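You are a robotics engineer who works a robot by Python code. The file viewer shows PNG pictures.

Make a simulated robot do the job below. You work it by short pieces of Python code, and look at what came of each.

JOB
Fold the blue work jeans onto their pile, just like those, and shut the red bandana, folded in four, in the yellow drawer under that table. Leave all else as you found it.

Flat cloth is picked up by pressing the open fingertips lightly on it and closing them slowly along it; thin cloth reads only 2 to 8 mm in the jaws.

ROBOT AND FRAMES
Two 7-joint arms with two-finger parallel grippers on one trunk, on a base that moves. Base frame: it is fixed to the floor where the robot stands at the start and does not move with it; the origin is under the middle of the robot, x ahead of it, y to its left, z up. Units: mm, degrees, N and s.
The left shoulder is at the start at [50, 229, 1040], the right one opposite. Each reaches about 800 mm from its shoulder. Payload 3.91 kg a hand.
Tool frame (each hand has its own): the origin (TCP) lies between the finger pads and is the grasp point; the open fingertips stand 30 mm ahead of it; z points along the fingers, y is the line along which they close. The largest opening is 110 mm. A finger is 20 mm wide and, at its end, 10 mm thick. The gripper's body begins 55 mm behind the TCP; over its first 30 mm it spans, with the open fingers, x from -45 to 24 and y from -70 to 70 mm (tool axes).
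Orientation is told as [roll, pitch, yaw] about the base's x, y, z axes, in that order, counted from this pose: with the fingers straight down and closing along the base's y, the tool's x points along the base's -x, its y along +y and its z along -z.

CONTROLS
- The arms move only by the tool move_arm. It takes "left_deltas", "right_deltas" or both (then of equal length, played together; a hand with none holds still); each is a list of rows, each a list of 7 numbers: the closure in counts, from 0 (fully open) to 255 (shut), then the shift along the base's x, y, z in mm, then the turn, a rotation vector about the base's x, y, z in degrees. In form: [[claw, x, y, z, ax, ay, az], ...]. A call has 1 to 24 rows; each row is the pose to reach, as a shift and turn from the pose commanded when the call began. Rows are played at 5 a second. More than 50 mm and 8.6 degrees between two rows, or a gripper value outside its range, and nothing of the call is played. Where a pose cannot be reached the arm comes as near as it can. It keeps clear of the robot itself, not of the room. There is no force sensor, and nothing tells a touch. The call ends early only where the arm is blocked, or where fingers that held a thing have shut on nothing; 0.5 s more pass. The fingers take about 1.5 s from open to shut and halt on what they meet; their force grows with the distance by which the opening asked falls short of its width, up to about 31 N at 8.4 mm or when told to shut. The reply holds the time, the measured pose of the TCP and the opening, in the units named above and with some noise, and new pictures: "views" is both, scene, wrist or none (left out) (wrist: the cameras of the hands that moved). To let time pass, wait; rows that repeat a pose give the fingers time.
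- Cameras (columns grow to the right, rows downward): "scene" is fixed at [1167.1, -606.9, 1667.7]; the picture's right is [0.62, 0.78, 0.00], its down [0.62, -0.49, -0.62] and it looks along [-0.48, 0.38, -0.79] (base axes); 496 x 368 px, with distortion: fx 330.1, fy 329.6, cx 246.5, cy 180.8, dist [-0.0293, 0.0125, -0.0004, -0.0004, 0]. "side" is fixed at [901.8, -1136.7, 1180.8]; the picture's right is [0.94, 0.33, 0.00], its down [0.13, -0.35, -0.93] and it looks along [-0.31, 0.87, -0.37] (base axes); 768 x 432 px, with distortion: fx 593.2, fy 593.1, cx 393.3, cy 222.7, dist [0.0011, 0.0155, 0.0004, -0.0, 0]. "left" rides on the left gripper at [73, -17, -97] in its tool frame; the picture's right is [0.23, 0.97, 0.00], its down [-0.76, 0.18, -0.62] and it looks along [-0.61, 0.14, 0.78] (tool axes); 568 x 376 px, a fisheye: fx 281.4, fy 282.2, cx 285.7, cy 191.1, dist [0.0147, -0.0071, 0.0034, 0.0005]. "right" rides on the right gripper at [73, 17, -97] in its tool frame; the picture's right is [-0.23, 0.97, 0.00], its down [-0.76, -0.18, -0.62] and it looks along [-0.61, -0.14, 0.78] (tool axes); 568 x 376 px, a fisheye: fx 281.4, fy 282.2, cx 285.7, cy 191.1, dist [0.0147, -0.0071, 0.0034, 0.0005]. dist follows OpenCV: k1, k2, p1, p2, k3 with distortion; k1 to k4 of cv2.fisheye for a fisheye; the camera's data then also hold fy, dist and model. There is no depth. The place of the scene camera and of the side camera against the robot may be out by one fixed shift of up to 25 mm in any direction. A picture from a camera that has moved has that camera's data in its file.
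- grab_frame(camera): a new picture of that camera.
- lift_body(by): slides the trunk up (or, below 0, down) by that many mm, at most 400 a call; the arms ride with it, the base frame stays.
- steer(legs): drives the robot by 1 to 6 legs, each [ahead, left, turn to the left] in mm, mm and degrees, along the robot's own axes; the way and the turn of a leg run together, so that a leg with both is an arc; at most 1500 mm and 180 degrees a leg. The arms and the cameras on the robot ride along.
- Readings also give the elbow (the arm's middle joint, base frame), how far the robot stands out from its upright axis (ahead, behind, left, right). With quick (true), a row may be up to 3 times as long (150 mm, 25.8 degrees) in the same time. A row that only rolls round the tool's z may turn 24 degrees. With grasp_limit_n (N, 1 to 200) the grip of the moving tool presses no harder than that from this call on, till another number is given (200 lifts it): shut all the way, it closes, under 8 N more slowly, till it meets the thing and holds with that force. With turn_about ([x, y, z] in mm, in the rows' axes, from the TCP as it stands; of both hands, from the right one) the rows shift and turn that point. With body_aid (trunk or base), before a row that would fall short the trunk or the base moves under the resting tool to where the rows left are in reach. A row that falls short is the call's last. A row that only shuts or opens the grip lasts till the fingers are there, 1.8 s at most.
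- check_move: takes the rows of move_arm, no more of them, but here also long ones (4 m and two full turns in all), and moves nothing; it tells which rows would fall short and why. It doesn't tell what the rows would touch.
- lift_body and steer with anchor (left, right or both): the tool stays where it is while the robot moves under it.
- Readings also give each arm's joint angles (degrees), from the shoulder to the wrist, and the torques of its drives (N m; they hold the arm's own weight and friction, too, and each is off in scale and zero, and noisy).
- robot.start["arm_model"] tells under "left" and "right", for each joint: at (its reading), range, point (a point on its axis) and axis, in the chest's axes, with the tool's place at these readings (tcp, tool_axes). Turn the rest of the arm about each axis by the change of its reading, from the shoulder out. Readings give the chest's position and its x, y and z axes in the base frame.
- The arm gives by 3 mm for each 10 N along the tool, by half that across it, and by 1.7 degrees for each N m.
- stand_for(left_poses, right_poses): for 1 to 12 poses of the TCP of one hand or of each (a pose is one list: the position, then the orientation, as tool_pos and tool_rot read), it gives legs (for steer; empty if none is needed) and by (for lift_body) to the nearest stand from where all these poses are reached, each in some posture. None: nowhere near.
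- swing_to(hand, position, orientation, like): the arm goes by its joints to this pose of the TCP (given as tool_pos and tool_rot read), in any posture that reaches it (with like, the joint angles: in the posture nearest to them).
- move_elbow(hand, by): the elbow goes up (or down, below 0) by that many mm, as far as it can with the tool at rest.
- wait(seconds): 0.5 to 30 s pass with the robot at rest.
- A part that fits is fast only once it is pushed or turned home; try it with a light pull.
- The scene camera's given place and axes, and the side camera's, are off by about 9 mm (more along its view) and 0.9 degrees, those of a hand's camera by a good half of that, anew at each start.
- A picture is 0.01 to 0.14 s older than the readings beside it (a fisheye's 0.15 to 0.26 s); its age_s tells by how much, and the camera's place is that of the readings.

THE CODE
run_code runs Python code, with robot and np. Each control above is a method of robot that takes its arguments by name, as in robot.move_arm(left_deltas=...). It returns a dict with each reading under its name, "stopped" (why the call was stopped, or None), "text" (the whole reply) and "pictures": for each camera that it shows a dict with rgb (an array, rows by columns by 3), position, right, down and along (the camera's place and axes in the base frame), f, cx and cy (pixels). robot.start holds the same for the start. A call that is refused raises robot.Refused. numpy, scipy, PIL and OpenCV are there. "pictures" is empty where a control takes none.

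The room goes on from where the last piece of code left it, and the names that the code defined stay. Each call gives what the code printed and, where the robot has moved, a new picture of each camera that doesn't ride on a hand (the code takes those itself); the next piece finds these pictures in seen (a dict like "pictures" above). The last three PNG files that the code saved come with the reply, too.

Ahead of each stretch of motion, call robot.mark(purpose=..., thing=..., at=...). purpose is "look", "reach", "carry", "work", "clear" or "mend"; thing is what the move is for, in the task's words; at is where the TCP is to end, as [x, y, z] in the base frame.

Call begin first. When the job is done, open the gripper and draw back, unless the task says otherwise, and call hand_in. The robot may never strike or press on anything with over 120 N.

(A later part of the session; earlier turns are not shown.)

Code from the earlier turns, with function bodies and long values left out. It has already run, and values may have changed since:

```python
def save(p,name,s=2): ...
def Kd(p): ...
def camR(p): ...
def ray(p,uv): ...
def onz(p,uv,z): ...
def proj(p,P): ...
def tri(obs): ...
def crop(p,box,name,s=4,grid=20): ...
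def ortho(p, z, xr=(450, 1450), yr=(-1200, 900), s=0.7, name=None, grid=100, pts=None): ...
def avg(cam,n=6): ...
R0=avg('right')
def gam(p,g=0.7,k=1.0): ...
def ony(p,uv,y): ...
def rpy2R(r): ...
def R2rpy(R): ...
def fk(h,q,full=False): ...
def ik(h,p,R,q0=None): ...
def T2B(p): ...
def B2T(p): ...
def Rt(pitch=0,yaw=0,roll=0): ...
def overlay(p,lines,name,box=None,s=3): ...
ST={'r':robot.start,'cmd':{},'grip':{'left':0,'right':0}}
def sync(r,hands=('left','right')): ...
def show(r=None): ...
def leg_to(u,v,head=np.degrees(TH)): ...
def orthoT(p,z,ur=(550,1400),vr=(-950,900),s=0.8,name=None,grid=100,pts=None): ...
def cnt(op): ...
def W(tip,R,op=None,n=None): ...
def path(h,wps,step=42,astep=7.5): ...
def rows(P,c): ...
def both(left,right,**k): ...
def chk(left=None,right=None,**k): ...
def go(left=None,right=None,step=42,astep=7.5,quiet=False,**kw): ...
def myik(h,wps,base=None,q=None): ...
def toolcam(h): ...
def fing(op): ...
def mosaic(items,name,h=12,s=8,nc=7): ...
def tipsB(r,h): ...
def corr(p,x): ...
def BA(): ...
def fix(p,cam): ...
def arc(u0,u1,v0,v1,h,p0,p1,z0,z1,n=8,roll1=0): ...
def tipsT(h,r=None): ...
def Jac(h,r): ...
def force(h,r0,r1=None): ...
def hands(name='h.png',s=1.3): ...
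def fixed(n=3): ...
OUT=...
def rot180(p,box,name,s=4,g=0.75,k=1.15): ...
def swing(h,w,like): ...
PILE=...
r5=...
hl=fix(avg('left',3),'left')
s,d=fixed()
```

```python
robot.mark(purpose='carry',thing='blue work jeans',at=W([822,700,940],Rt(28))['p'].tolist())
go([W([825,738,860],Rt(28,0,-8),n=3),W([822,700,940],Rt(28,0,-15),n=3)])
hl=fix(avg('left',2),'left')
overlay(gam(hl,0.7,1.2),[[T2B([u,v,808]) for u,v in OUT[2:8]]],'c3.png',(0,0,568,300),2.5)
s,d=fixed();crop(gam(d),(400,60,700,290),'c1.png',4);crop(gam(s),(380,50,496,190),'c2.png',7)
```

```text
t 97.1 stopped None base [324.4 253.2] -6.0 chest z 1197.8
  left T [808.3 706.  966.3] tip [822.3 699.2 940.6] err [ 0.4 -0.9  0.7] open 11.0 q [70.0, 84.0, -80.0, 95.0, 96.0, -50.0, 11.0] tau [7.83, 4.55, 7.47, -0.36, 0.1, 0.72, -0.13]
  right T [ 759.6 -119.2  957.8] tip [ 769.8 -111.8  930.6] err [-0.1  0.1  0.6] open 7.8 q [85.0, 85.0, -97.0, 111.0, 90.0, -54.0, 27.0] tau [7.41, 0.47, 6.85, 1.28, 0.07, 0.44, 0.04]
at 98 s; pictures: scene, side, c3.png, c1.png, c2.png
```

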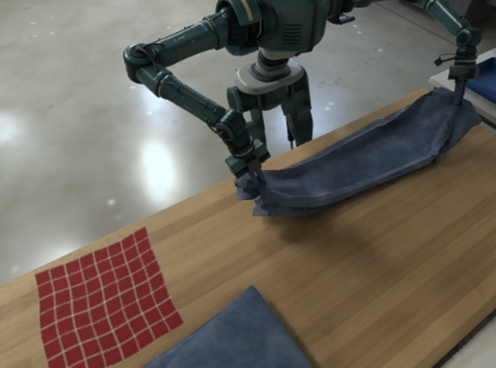

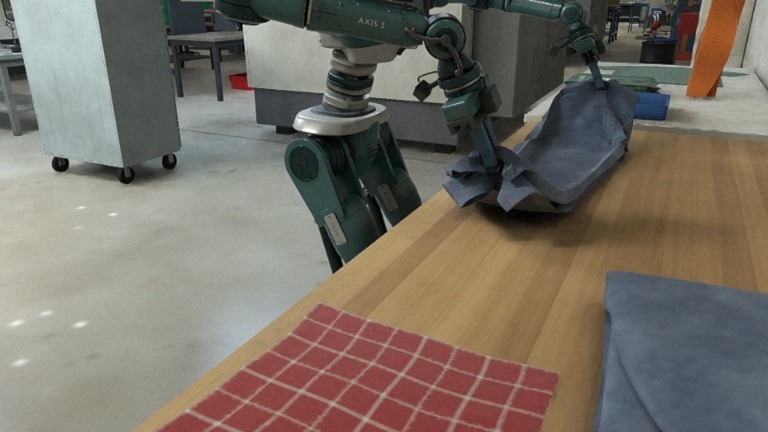

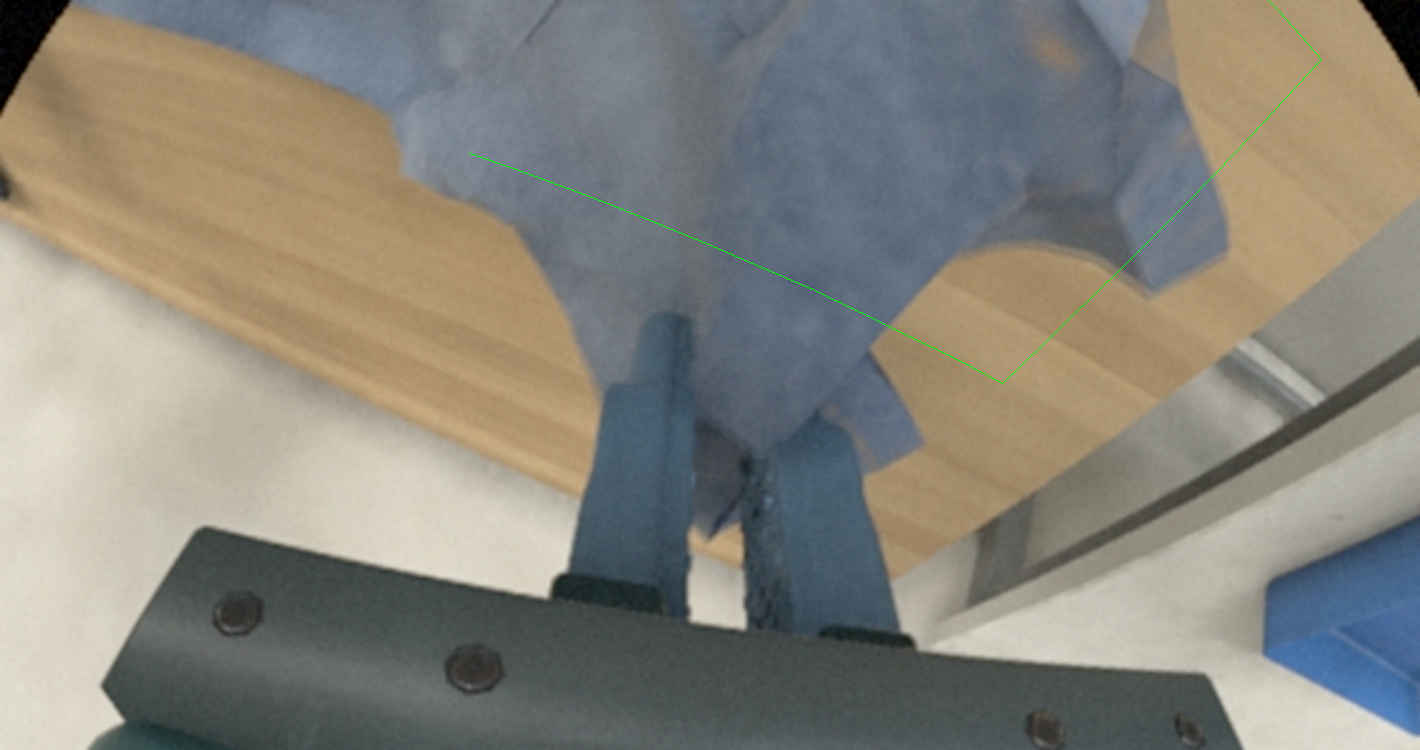

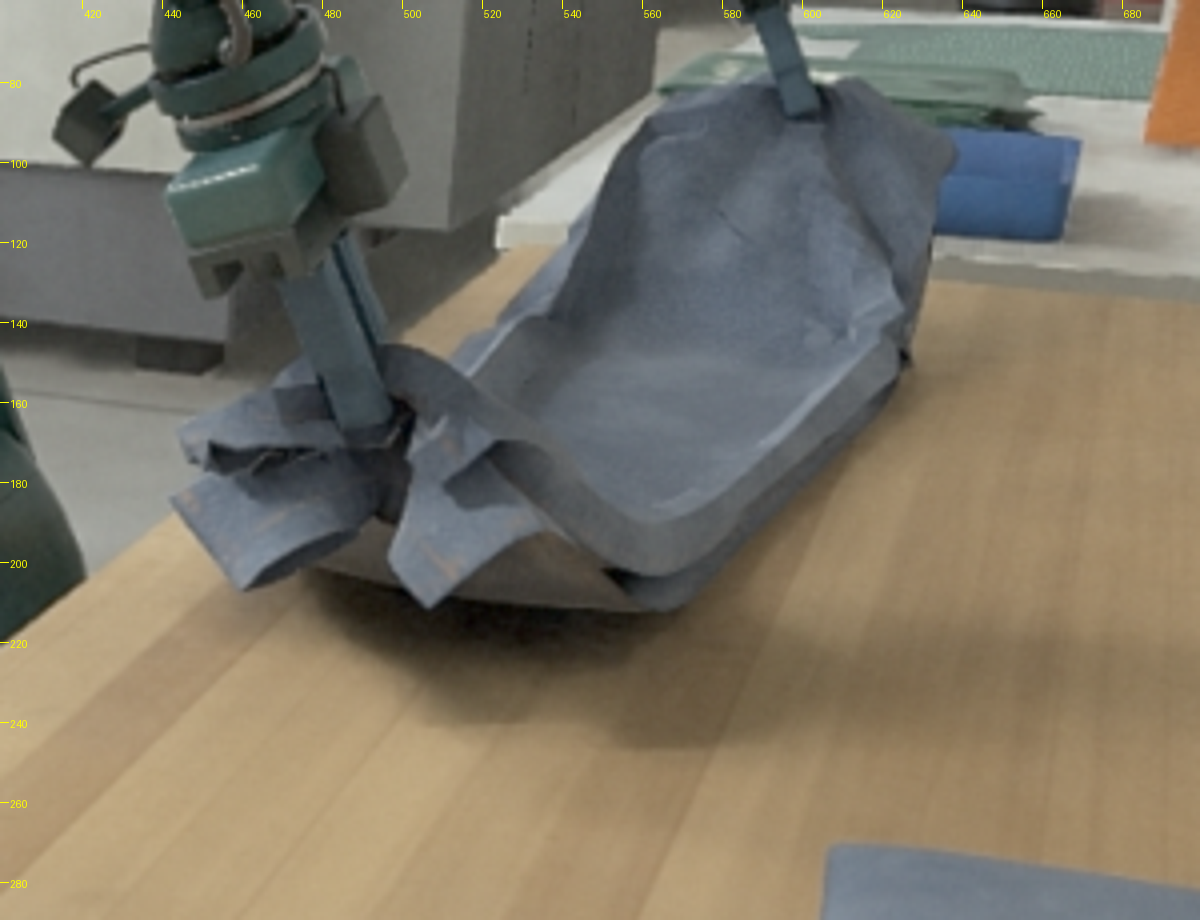

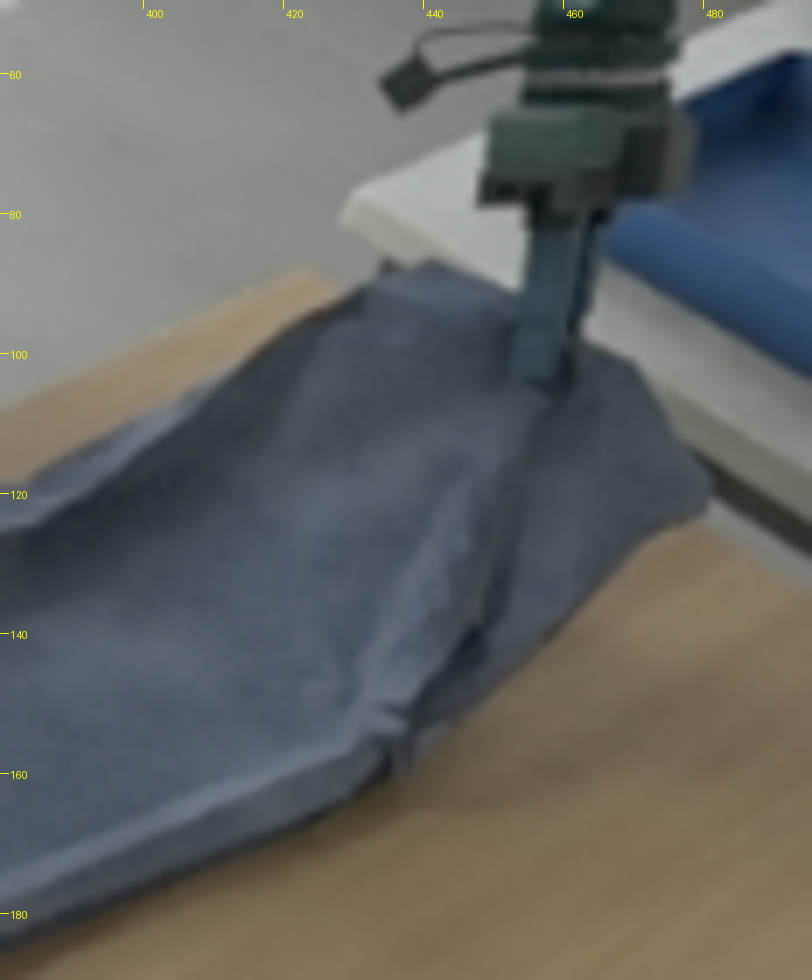

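```python
wl=[W([819,635,1020],Rt(28,0,-17),n=3),W([813,532,1135],Rt(28,0,-15),n=4),W([825,520,1185],Rt(28,0,-15),n=2),W([860,487,1210],Rt(28,0,-15),n=2),W([945,407,1217],Rt(28,0,-15),n=4),W([967,386,1217],Rt(28,0,-15),n=2)]
wr=[W([774,-50,1015],Rt(20,0,17),n=3),W([781,50,1135],Rt(20,0,15),n=4),W([795,40,1185],Rt(20,0,15),n=2),W([835,7,1210],Rt(20,0,15),n=2),W([930,-73,1217],Rt(20,0,15),n=4),W([955,-94,1217],Rt(20,0,15),n=2)]
c=chk(wl,wr)
if 'short' not in c['text']:
    robot.mark(purpose='carry',thing='blue work jeans',at=W([1111,-637,1200],Rt(20))['p'].tolist())
    go(wl,wr);hands('c3.png',1.4)
    s,d=fixed(1);save(gam(d),'c1.png',1.6);save(gam(s),'c2.png',2.5)
```

```text
17 rows: every row is in reach
t 102.0 stopped None base [324.4 253.2] -6.0 chest z 1198.0
  left T [ 954.   392.4 1242.6] tip [ 968.   385.7 1216.9] err [ 1.1 -0.5  0. ] open 10.9 q [104.0, 26.0, -74.0, 66.0, 85.0, -86.0, 45.0] tau [16.55, -1.16, 6.65, -0.41, -0.19, 0.63, -0.11]
  right T [ 944.4 -101.1 1244.2] tip [ 954.6  -93.6 1217. ] err [-0.4  0.2 -0. ] open 7.8 q [111.0, 41.0, -84.0, 47.0, 100.0, -93.0, 12.0] tau [16.55, -2.71, 4.98, 1.07, 0.14, 0.67, 0.08]
at 103 s; pictures: scene, side, c3.png, c1.png, c2.png
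```

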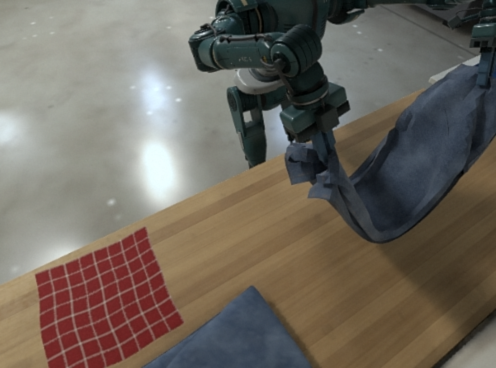

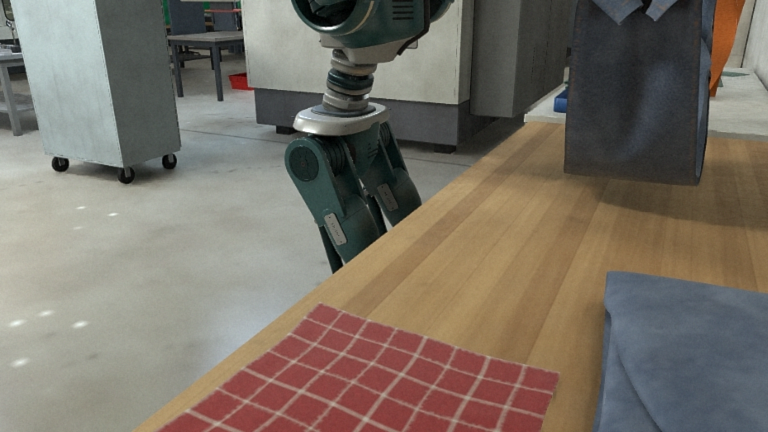

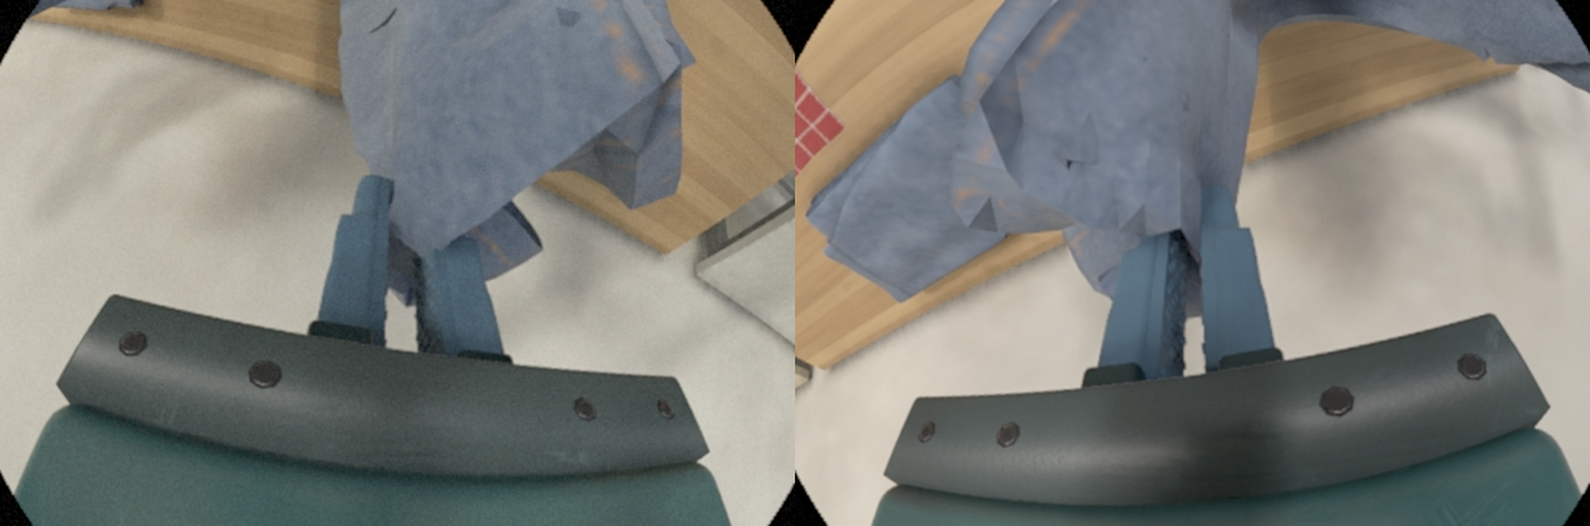

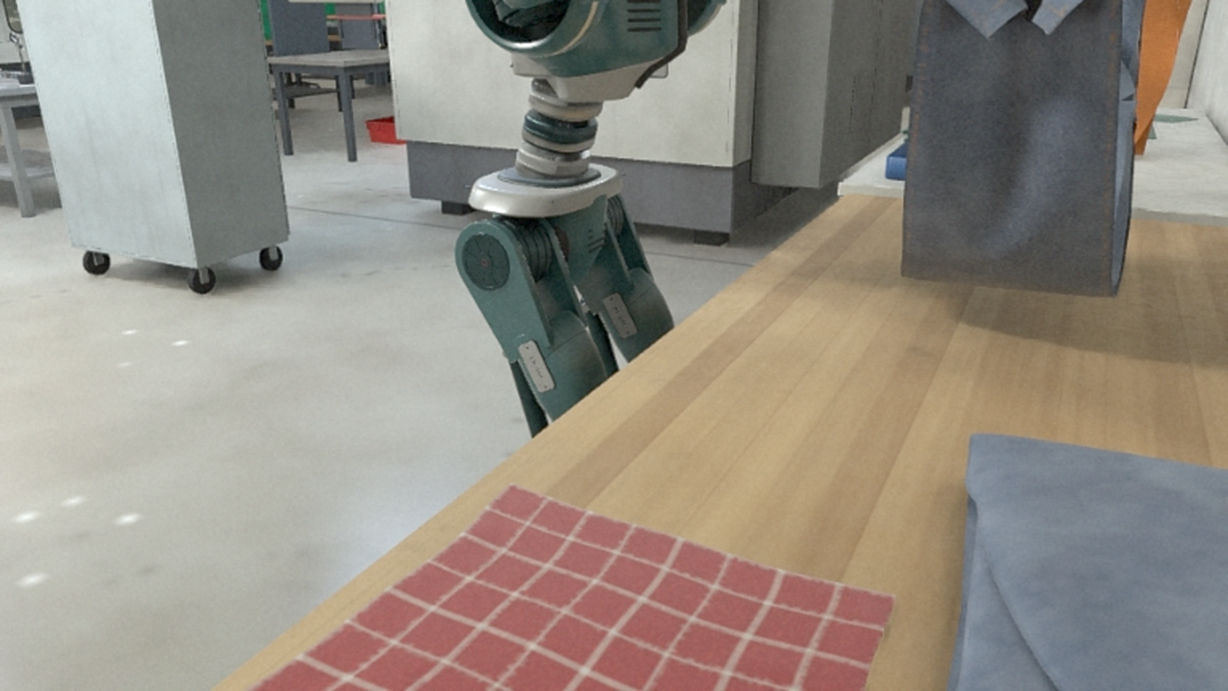

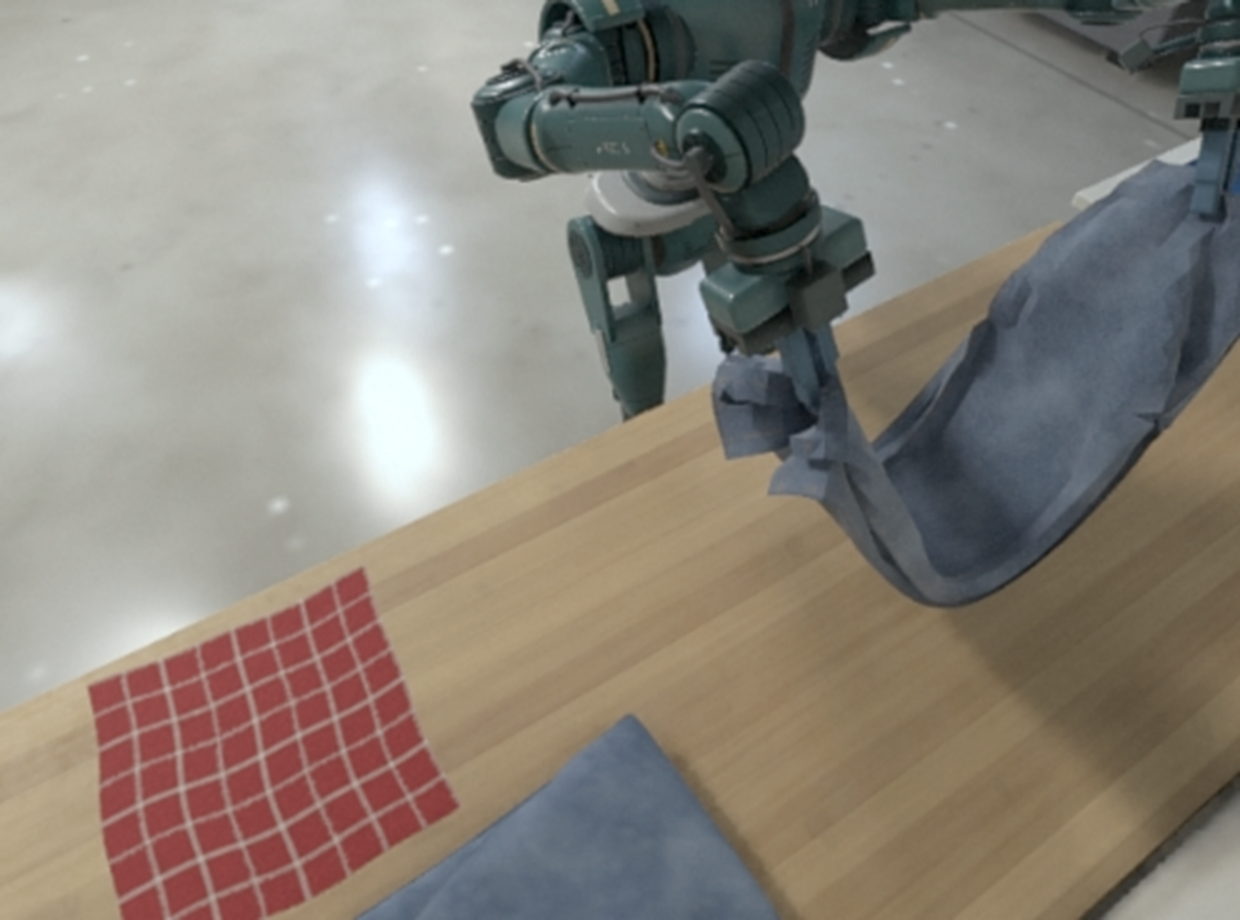

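```python
def onv(p,uv,v):
    d_=B2T(ray(p,uv));o=B2T(p['position']);return (o+d_*(v-o[1])/d_[1]).round()
def onu(p,uv,u):
    d_=B2T(ray(p,uv));o=B2T(p['position']);return (o+d_*(u-o[0])/d_[0]).round()
a,b=onv(d,(564,173),115),onv(d,(697,185),115);print(a,b)
if min(a[2],b[2])>862:
    r=robot.steer(legs=[leg_to(478,-290)]);sync(r);show()
    r=robot.wait(seconds=1.0);ST['r']=r
    s,d=fixed(1);save(gam(d),'c1.png',1.6);save(gam(s),'c2.png',2.5);hl,hr=hands('c3.png',1.4)
```

```text
[845. 115. 860.] [1077.  115.  868.]
at 103 s; pictures: none, as the robot has not moved
```

```python
r=robot.lift_body(by=20);sync(r)
r=robot.steer(legs=[leg_to(478,-290)]);sync(r);show()
s,d=fixed(1);save(gam(d),'c1.png',1.6);save(gam(s),'c2.png',2.5);hl,hr=hands('c3.png',1.4)
```

```text
t 115.8 stopped stopped in leg 1: the robot was blocked (the scanner: something stands in the base's way); the commanded pose is now the measured one base [ 469.1 -247.5] -5.9 chest z 1217.2
  left T [1098.6 -107.3 1261.1] tip [1112.6 -113.9 1235.4] err [0. 0. 0.] open 10.9 q [105.0, 26.0, -75.0, 66.0, 86.0, -85.0, 45.0] tau [15.82, 0.08, 6.2, -0.55, -0.32, 0.73, -0.07]
  right T [1092.7 -601.5 1263.7] tip [1102.8 -593.9 1236.5] err [0. 0. 0.] open 7.8 q [112.0, 41.0, -86.0, 47.0, 102.0, -93.0, 12.0] tau [16.44, -2.85, 5.35, 0.76, 0.24, 0.58, 0.04]
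at 116 s; pictures: scene, side, c1.png, c2.png, c3.png
```

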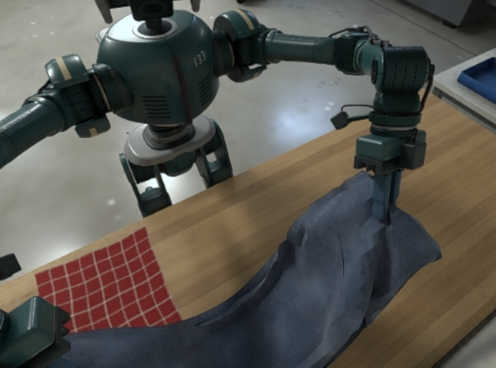

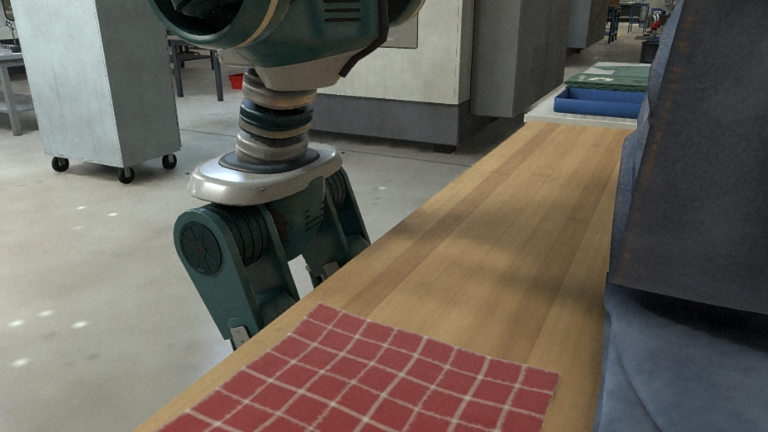

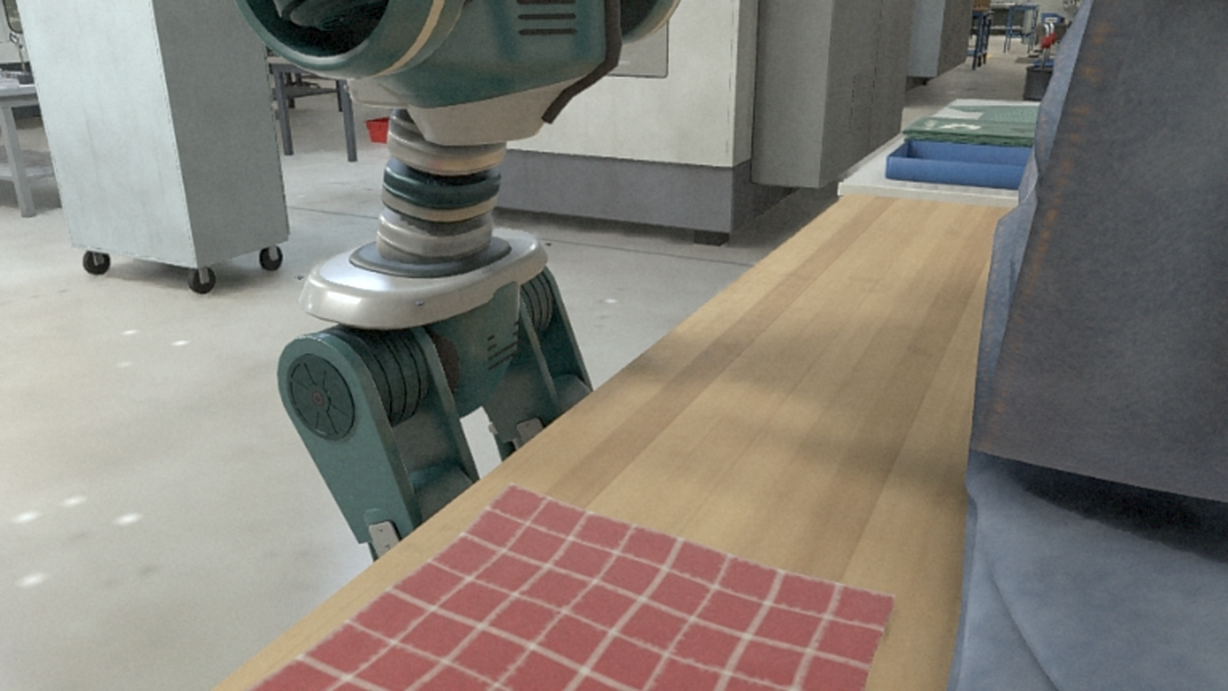

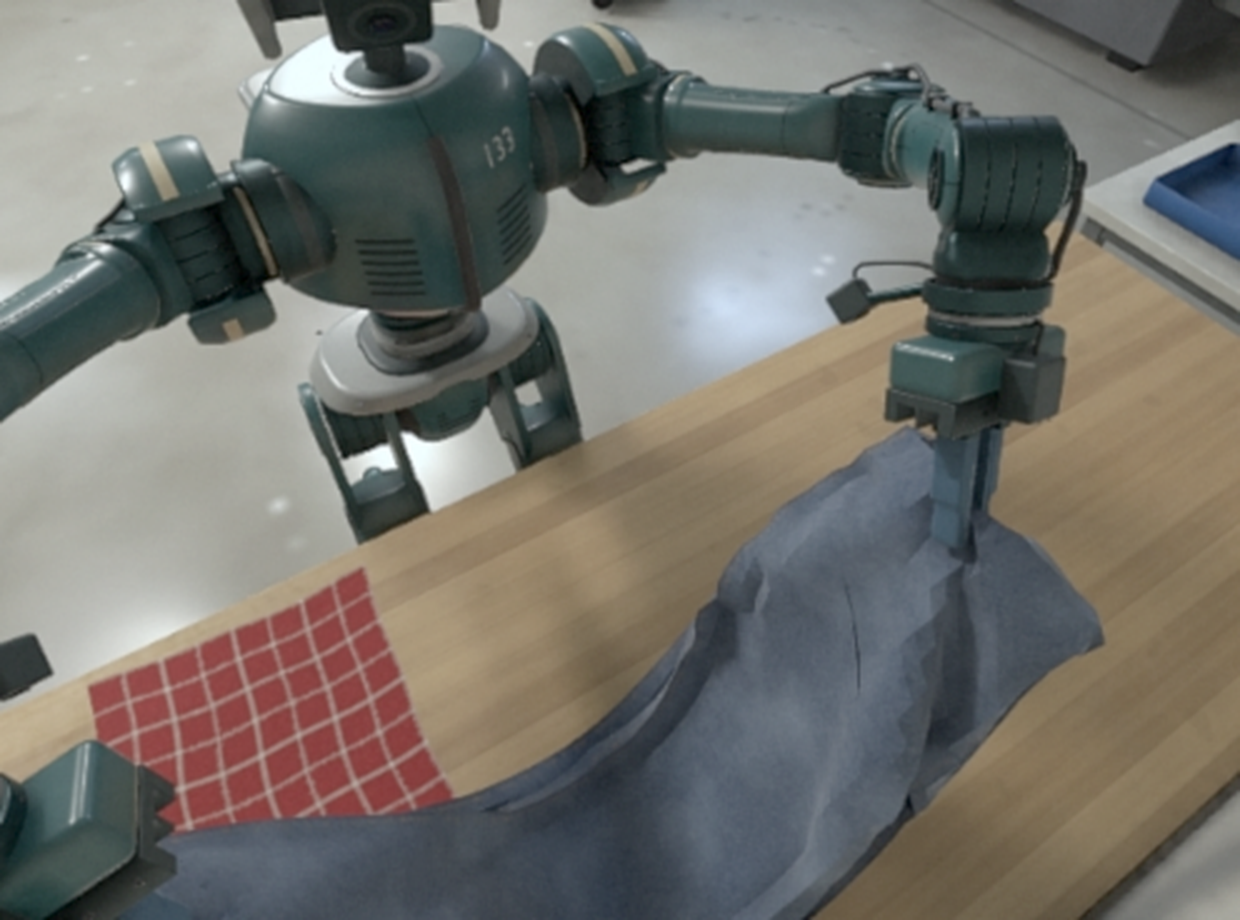

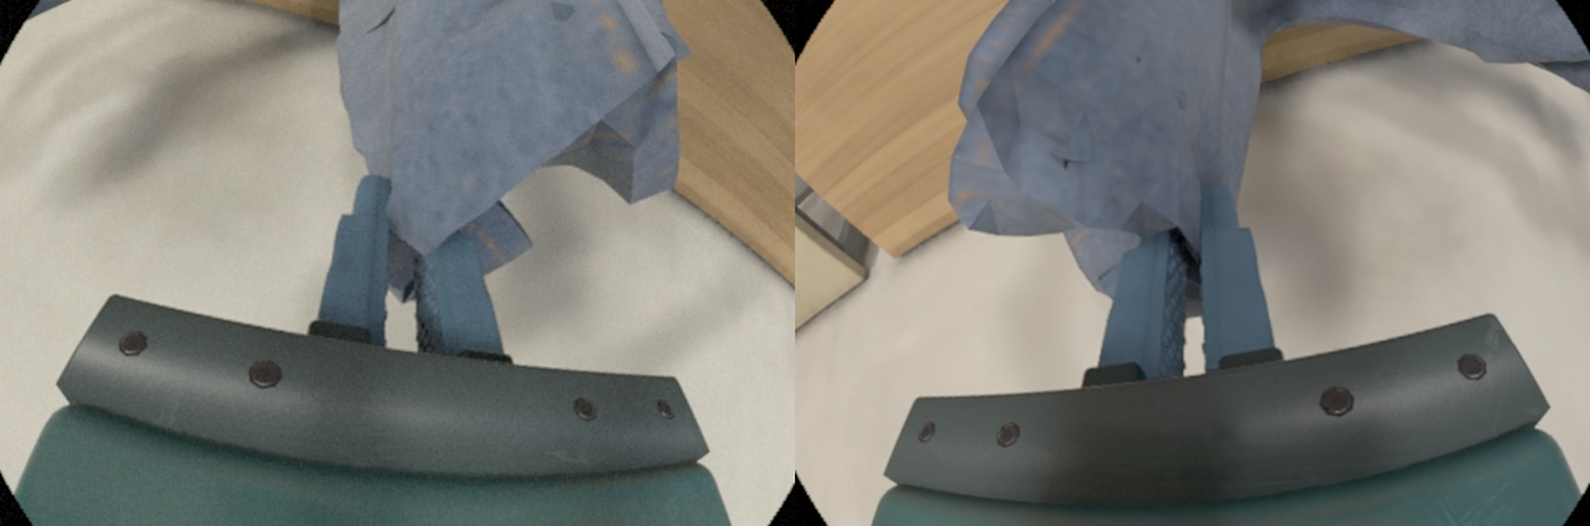

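```python
for i in range(3):
    d=fix(robot.grab_frame(camera='side')['pictures']['side'],'side')
s=fix(robot.grab_frame(camera='scene')['pictures']['scene'],'scene')
overlay(gam(d,0.6,1.2),[[T2B([u,v,845]) for u,v in PILE]],'c1.png',(560,150,768,400),4)
print([onv(d,(608,283),v) for v in (-350,-385,-420)])
print([B2T(onz(s,uv,z)).round() for uv,z in [((190,317),870),((215,309),870),((240,291),890)]])
crop(gam(s),(130,220,400,368),'c2.png',5)
```

```text
[array([ 985., -350.,  869.]), array([ 988., -385.,  886.]), array([ 990., -420.,  902.])]
[array([ 973., -443.,  870.]), array([ 987., -384.,  870.]), array([ 986., -313.,  890.])]
at 116 s; pictures: c1.png, c2.png
```

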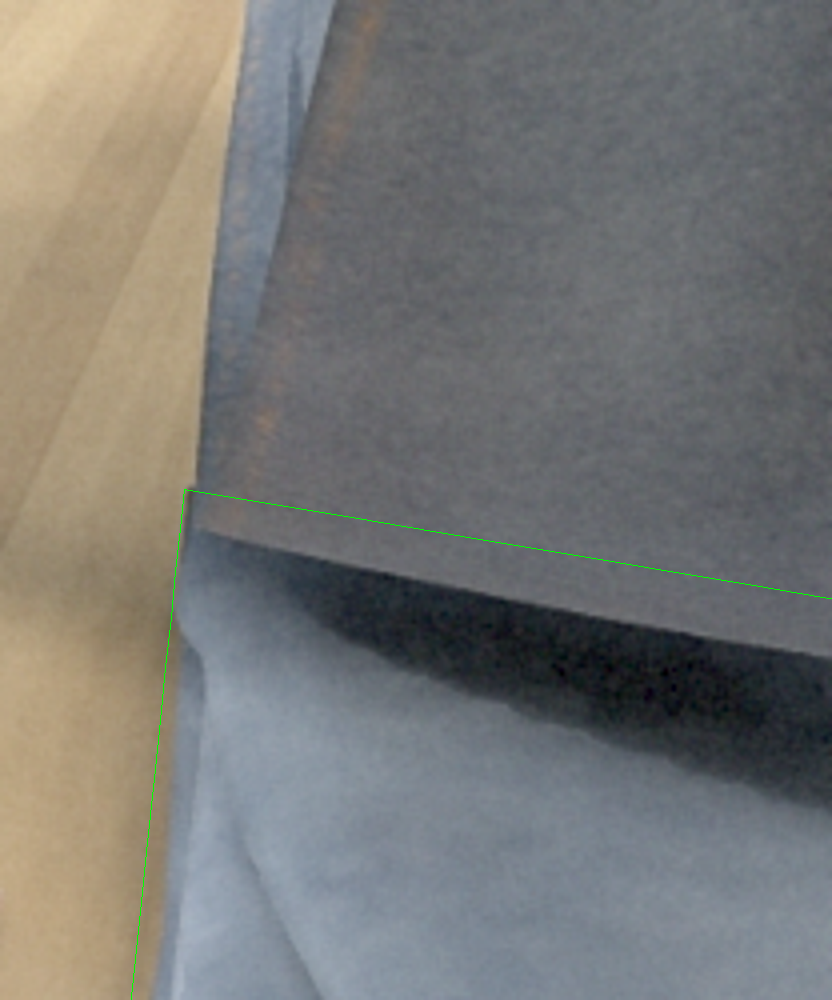

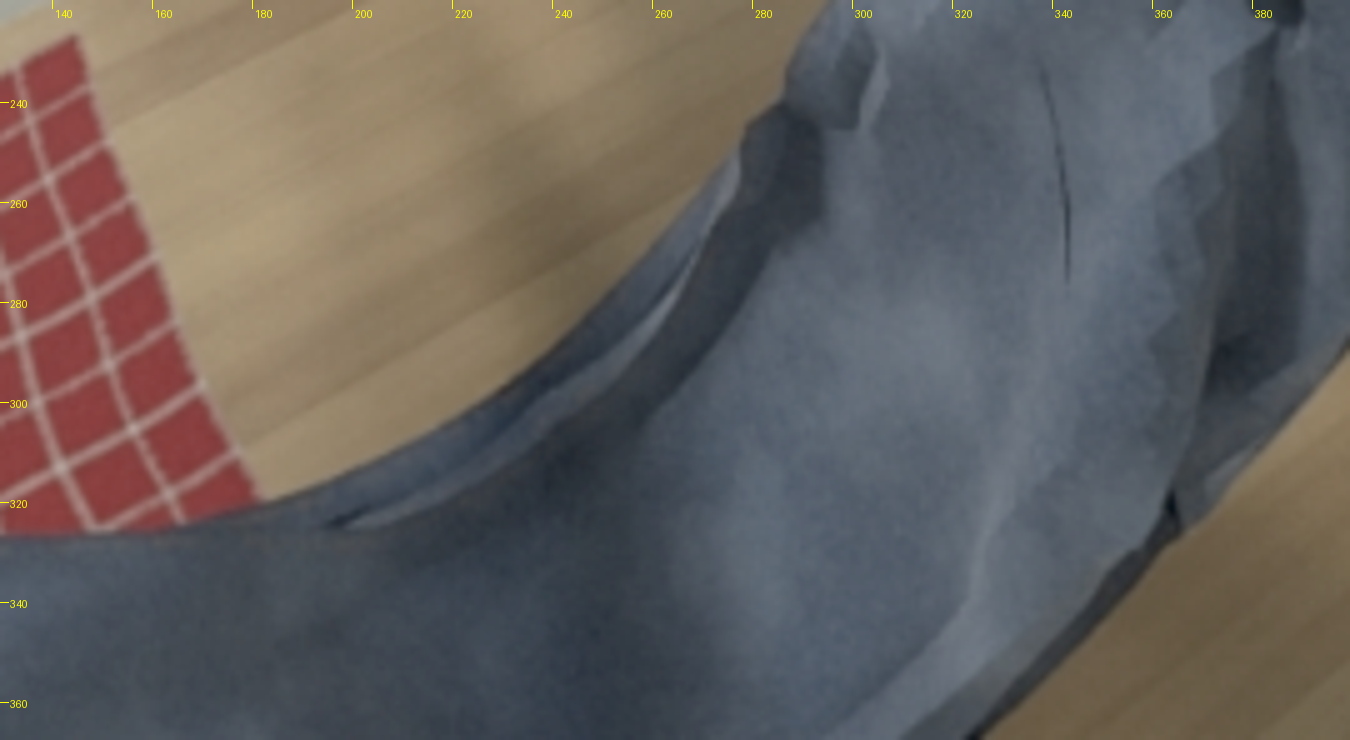

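```python
cR0=fix(R0,'right')
for u in (600,615,630):
    print(u,[onu(cR0,uv,u).tolist() for uv in [(139,183),(120,219),(10,226),(30,199),(89,204),(42,209)]])
print('table lower edge',[onu(cR0,uv,600).tolist() for uv in [(20,233),(120,228)]])
print('handle bar',[onu(cR0,uv,575).tolist() for uv in [(36,199),(78,191)]])
for n,uv,v in [('thigh',(262,320),-360),('thigh',(300,300),-360),('thigh top',(262,215),-360),('thigh2',(371,245),-140),('pelvis',(343,160),-200)]: print(n,onv(d,uv,v))
crop(gam(d),(150,120,400,360),'c1.png',4)
```

```text
600 [[600.0, -476.0, 644.0], [600.0, -470.0, 754.0], [600.0, -883.0, 750.0], [600.0, -893.0, 639.0], [600.0, -590.0, 697.0], [600.0, -775.0, 694.0]]
615 [[615.0, -494.0, 621.0], [615.0, -488.0, 736.0], [615.0, -924.0, 732.0], [615.0, -934.0, 615.0], [615.0, -615.0, 677.0], [615.0, -809.0, 673.0]]
630 [[630.0, -513.0, 597.0], [630.0, -506.0, 719.0], [630.0, -964.0, 714.0], [630.0, -975.0, 592.0], [630.0, -639.0, 656.0], [630.0, -844.0, 653.0]]
table lower edge [[600.0, -796.0, 778.0], [600.0, -457.0, 778.0]]
handle bar [[575.0, -790.0, 683.0], [575.0, -622.0, 679.0]]
thigh [ 468. -360.  689.]
thigh [ 546. -360.  745.]
thigh top [ 487. -360.  876.]
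thigh2 [ 554. -140.  753.]
pelvis [ 536. -200.  928.]
at 116 s; pictures: c1.png
```

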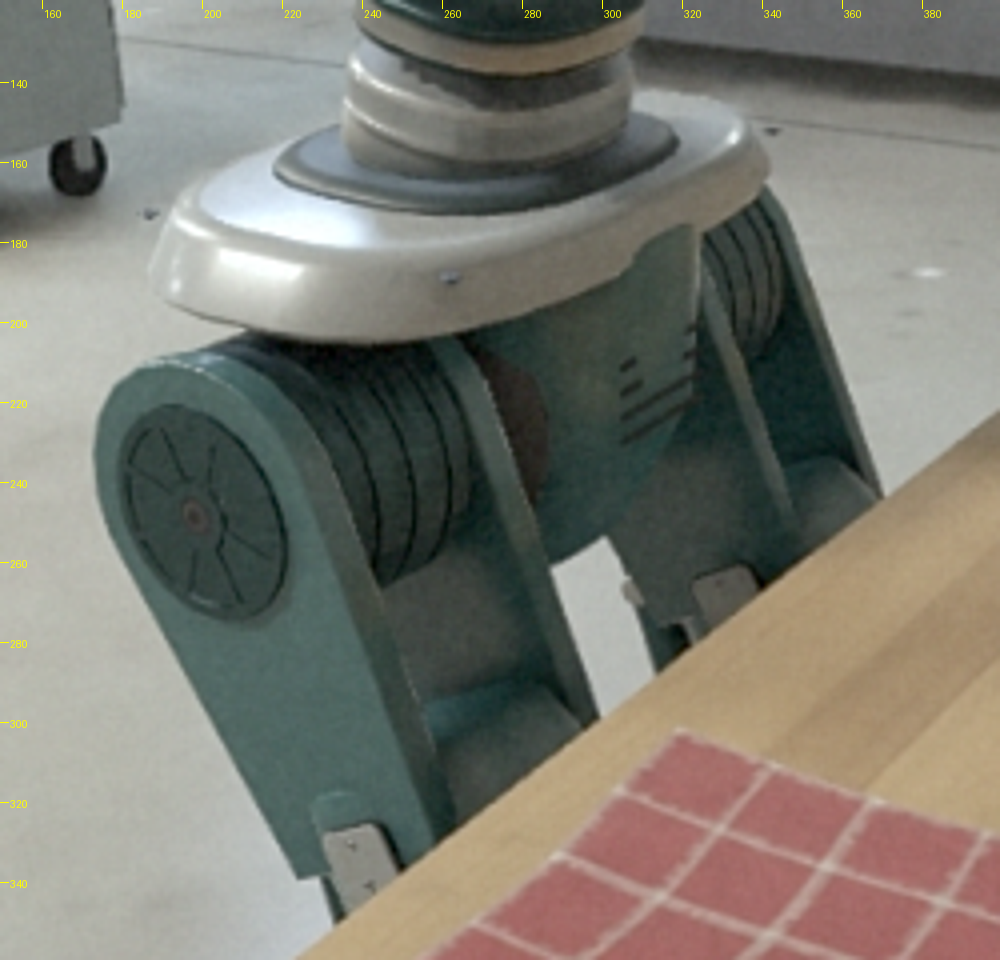

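```python
wl=[W([1117,-157,1228],Rt(28,0,-15),n=3)];wr=[W([1107,-637,1228],Rt(20,0,15),n=3)]
c=chk(wl,wr)
if 'short' not in c['text']:
    go(wl,wr)
    r=robot.lift_body(by=-75);sync(r);show()
    go(None,[W([1106,-640,1110],Rt(20,0,8),n=3)])
    s,d=fixed(1);overlay(gam(d,0.6,1.2),[[T2B([u,v,845]) for u,v in PILE]],'c1.png',(500,0,768,432),2.5);overlay(gam(s),[[T2B([u,v,845]) for u,v in PILE]],'c2.png',(0,120,496,368),3);hl,hr=hands('c3.png',1.4)
```

```text
3 rows: every row is in reach
t 117.4 stopped None base [ 469.1 -247.5] -5.9 chest z 1217.2
  left T [1103.  -150.  1253.6] tip [1117.1 -156.9 1228. ] err [0.1 0.2 0. ] open 10.9 q [104.0, 20.0, -75.0, 64.0, 84.0, -83.0, 47.0] tau [16.13, 0.4, 6.34, -0.28, -0.31, 0.75, -0.14]
  right T [1096.1 -644.  1254.8] tip [1106.4 -636.7 1227.6] err [-0.6  0.3 -0.4] open 7.8 q [111.0, 41.0, -85.0, 39.0, 100.0, -93.0, 4.0] tau [16.27, -2.18, 4.38, 1.3, 0.25, 0.67, 0.08]
t 118.8 stopped None base [ 469.1 -247.5] -5.9 chest z 1142.8
  left T [1101.8 -150.2 1179.9] tip [1116.  -157.1 1154.3] err [0. 0. 0.] open 10.9 q [104.0, 21.0, -76.0, 64.0, 84.0, -83.0, 48.0] tau [15.67, 0.15, 5.83, -0.27, -0.33, 0.8, -0.03]
  right T [1096.1 -644.5 1181.1] tip [1106.4 -637.2 1153.9] err [0. 0. 0.] open 7.8 q [111.0, 41.0, -86.0, 39.0, 101.0, -93.0, 4.0] tau [15.48, -2.54, 4.35, 1.87, 0.42, 0.63, 0.05]
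t 120.1 stopped None base [ 469.1 -247.5] -5.9 chest z 1142.8
  left T [1102.4 -150.4 1178.9] tip [1116.6 -157.2 1153.3] err [ 0.6 -0.1 -1. ] open 10.9 q [104.0, 21.0, -76.0, 64.0, 84.0, -83.0, 48.0] tau [16.04, -0.36, 6.01, -0.24, -0.29, 0.7, -0.09]
  right T [1095.6 -643.4 1136.6] tip [1105.8 -639.6 1108.6] err [-0.1  0.5 -1.3] open 7.8 q [108.0, 45.0, -88.0, 51.0, 96.0, -88.0, 9.0] tau [15.64, -3.43, 5.49, 0.58, 0.26, 0.37, -0.03]
at 121 s; pictures: scene, side, c1.png, c2.png, c3.png
```

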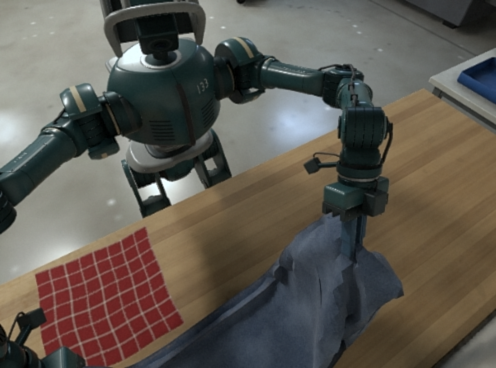

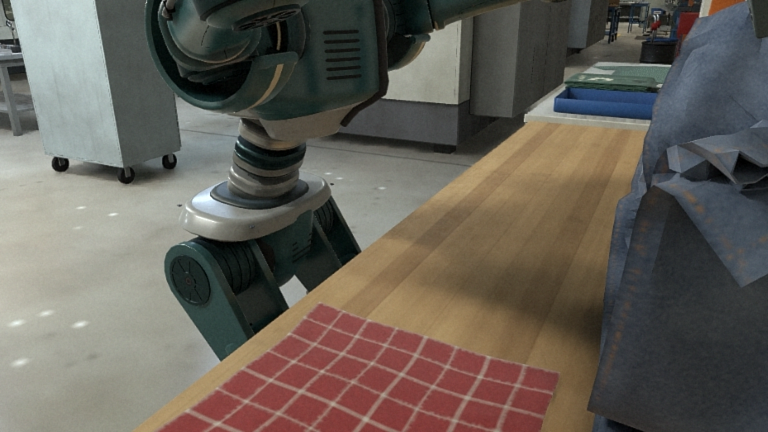

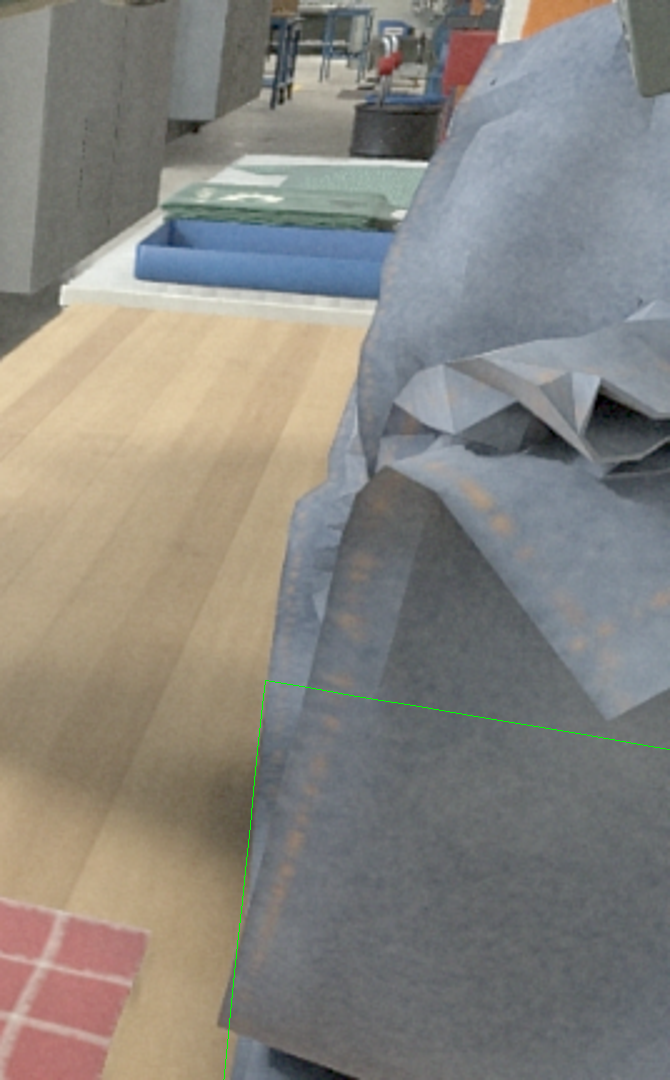

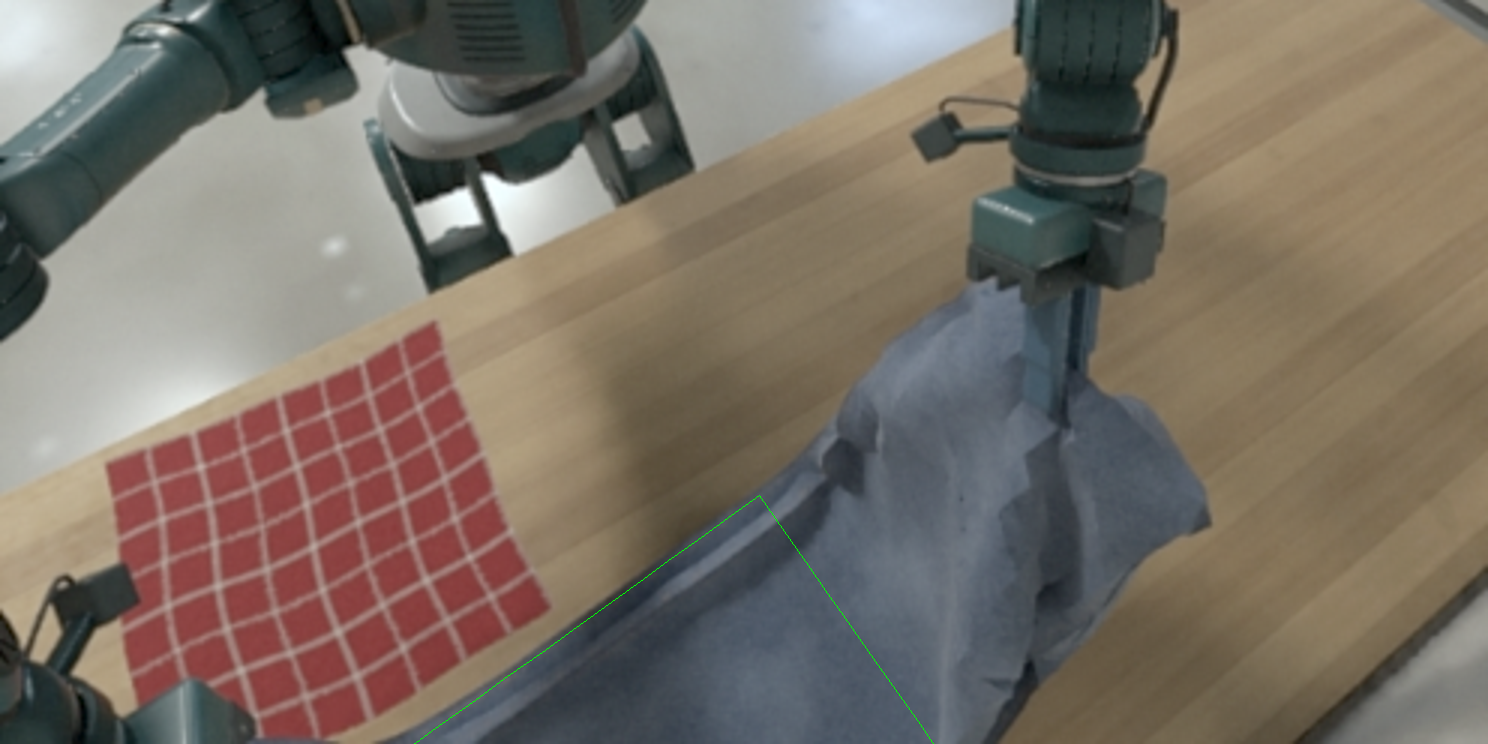

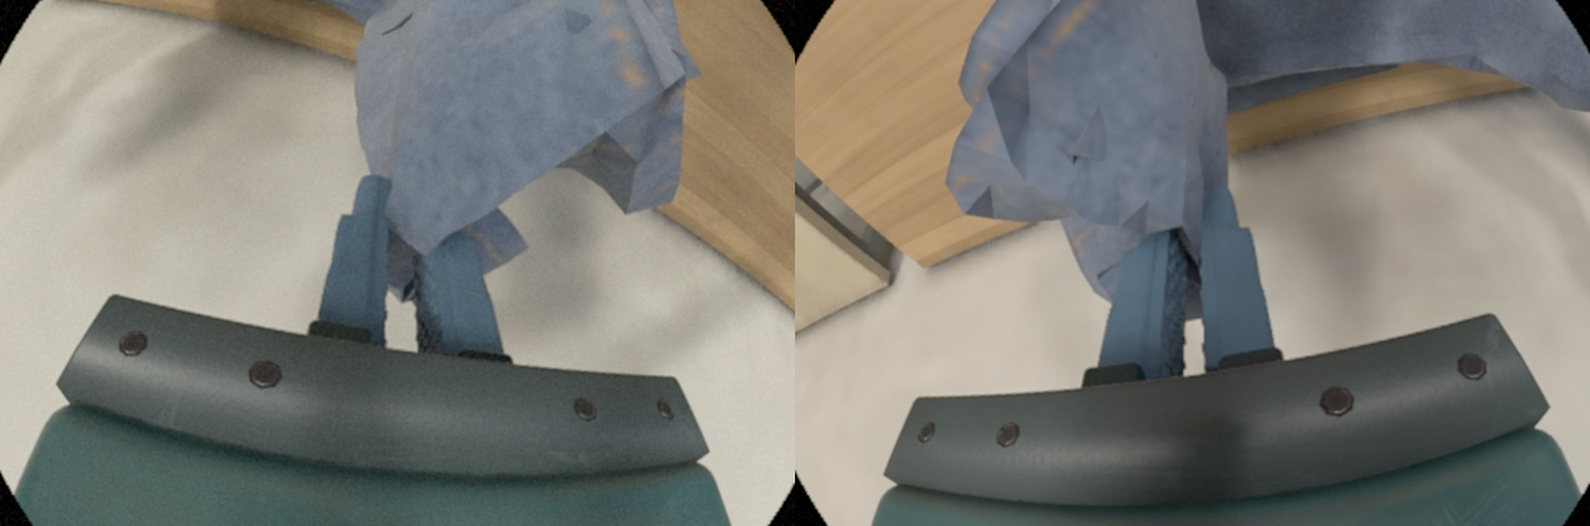

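```python
wl=[W([1119,-75,1078],Rt(28,0,-30),n=5)]
wr=[W([1102,-580,1105],Rt(20,0,-10),n=3),W([1097,-500,1070],Rt(20,0,-25),n=3),W([1092,-432,992],Rt(20,0,-38),n=3),W([1088,-388,897],Rt(22,0,-50),n=4)]
c=chk(wl,wr)
if 'short' not in c['text']:
    robot.mark(purpose='work',thing='blue work jeans',at=wr[-1]['p'].tolist())
    go(wl,wr)
    s,d=fixed(1);overlay(gam(d,0.6,1.2),[[T2B([u,v,845]) for u,v in PILE]],'c1.png',(500,100,768,432),3);overlay(gam(s),[[T2B([u,v,845]) for u,v in PILE]],'c2.png',(0,120,496,368),3);hl,hr=hands('c3.png',1.4)
```

```text
13 rows: every row is in reach
t 124.7 stopped None base [ 469.1 -247.5] -5.9 chest z 1142.5
  left T [1104.8  -61.5 1100. ] tip [1118.9  -74.7 1077. ] err [-0.1  0.2 -0.9] open 10.9 q [89.0, 39.0, -69.0, 75.0, 90.0, -70.0, 42.0] tau [14.89, 0.28, 7.42, 0.89, 0.15, 0.84, -0.04]
  right T [1076.8 -365.9  914.6] tip [1088.  -387.1  896.7] err [ 0.   0.8 -0.3] open 6.9 q [91.0, -1.0, -118.0, 58.0, 61.0, -97.0, 53.0] tau [16.8, 0.48, 3.98, -0.69, -0.53, -0.63, 0.01]
at 125 s; pictures: scene, side, c1.png, c2.png, c3.png
```

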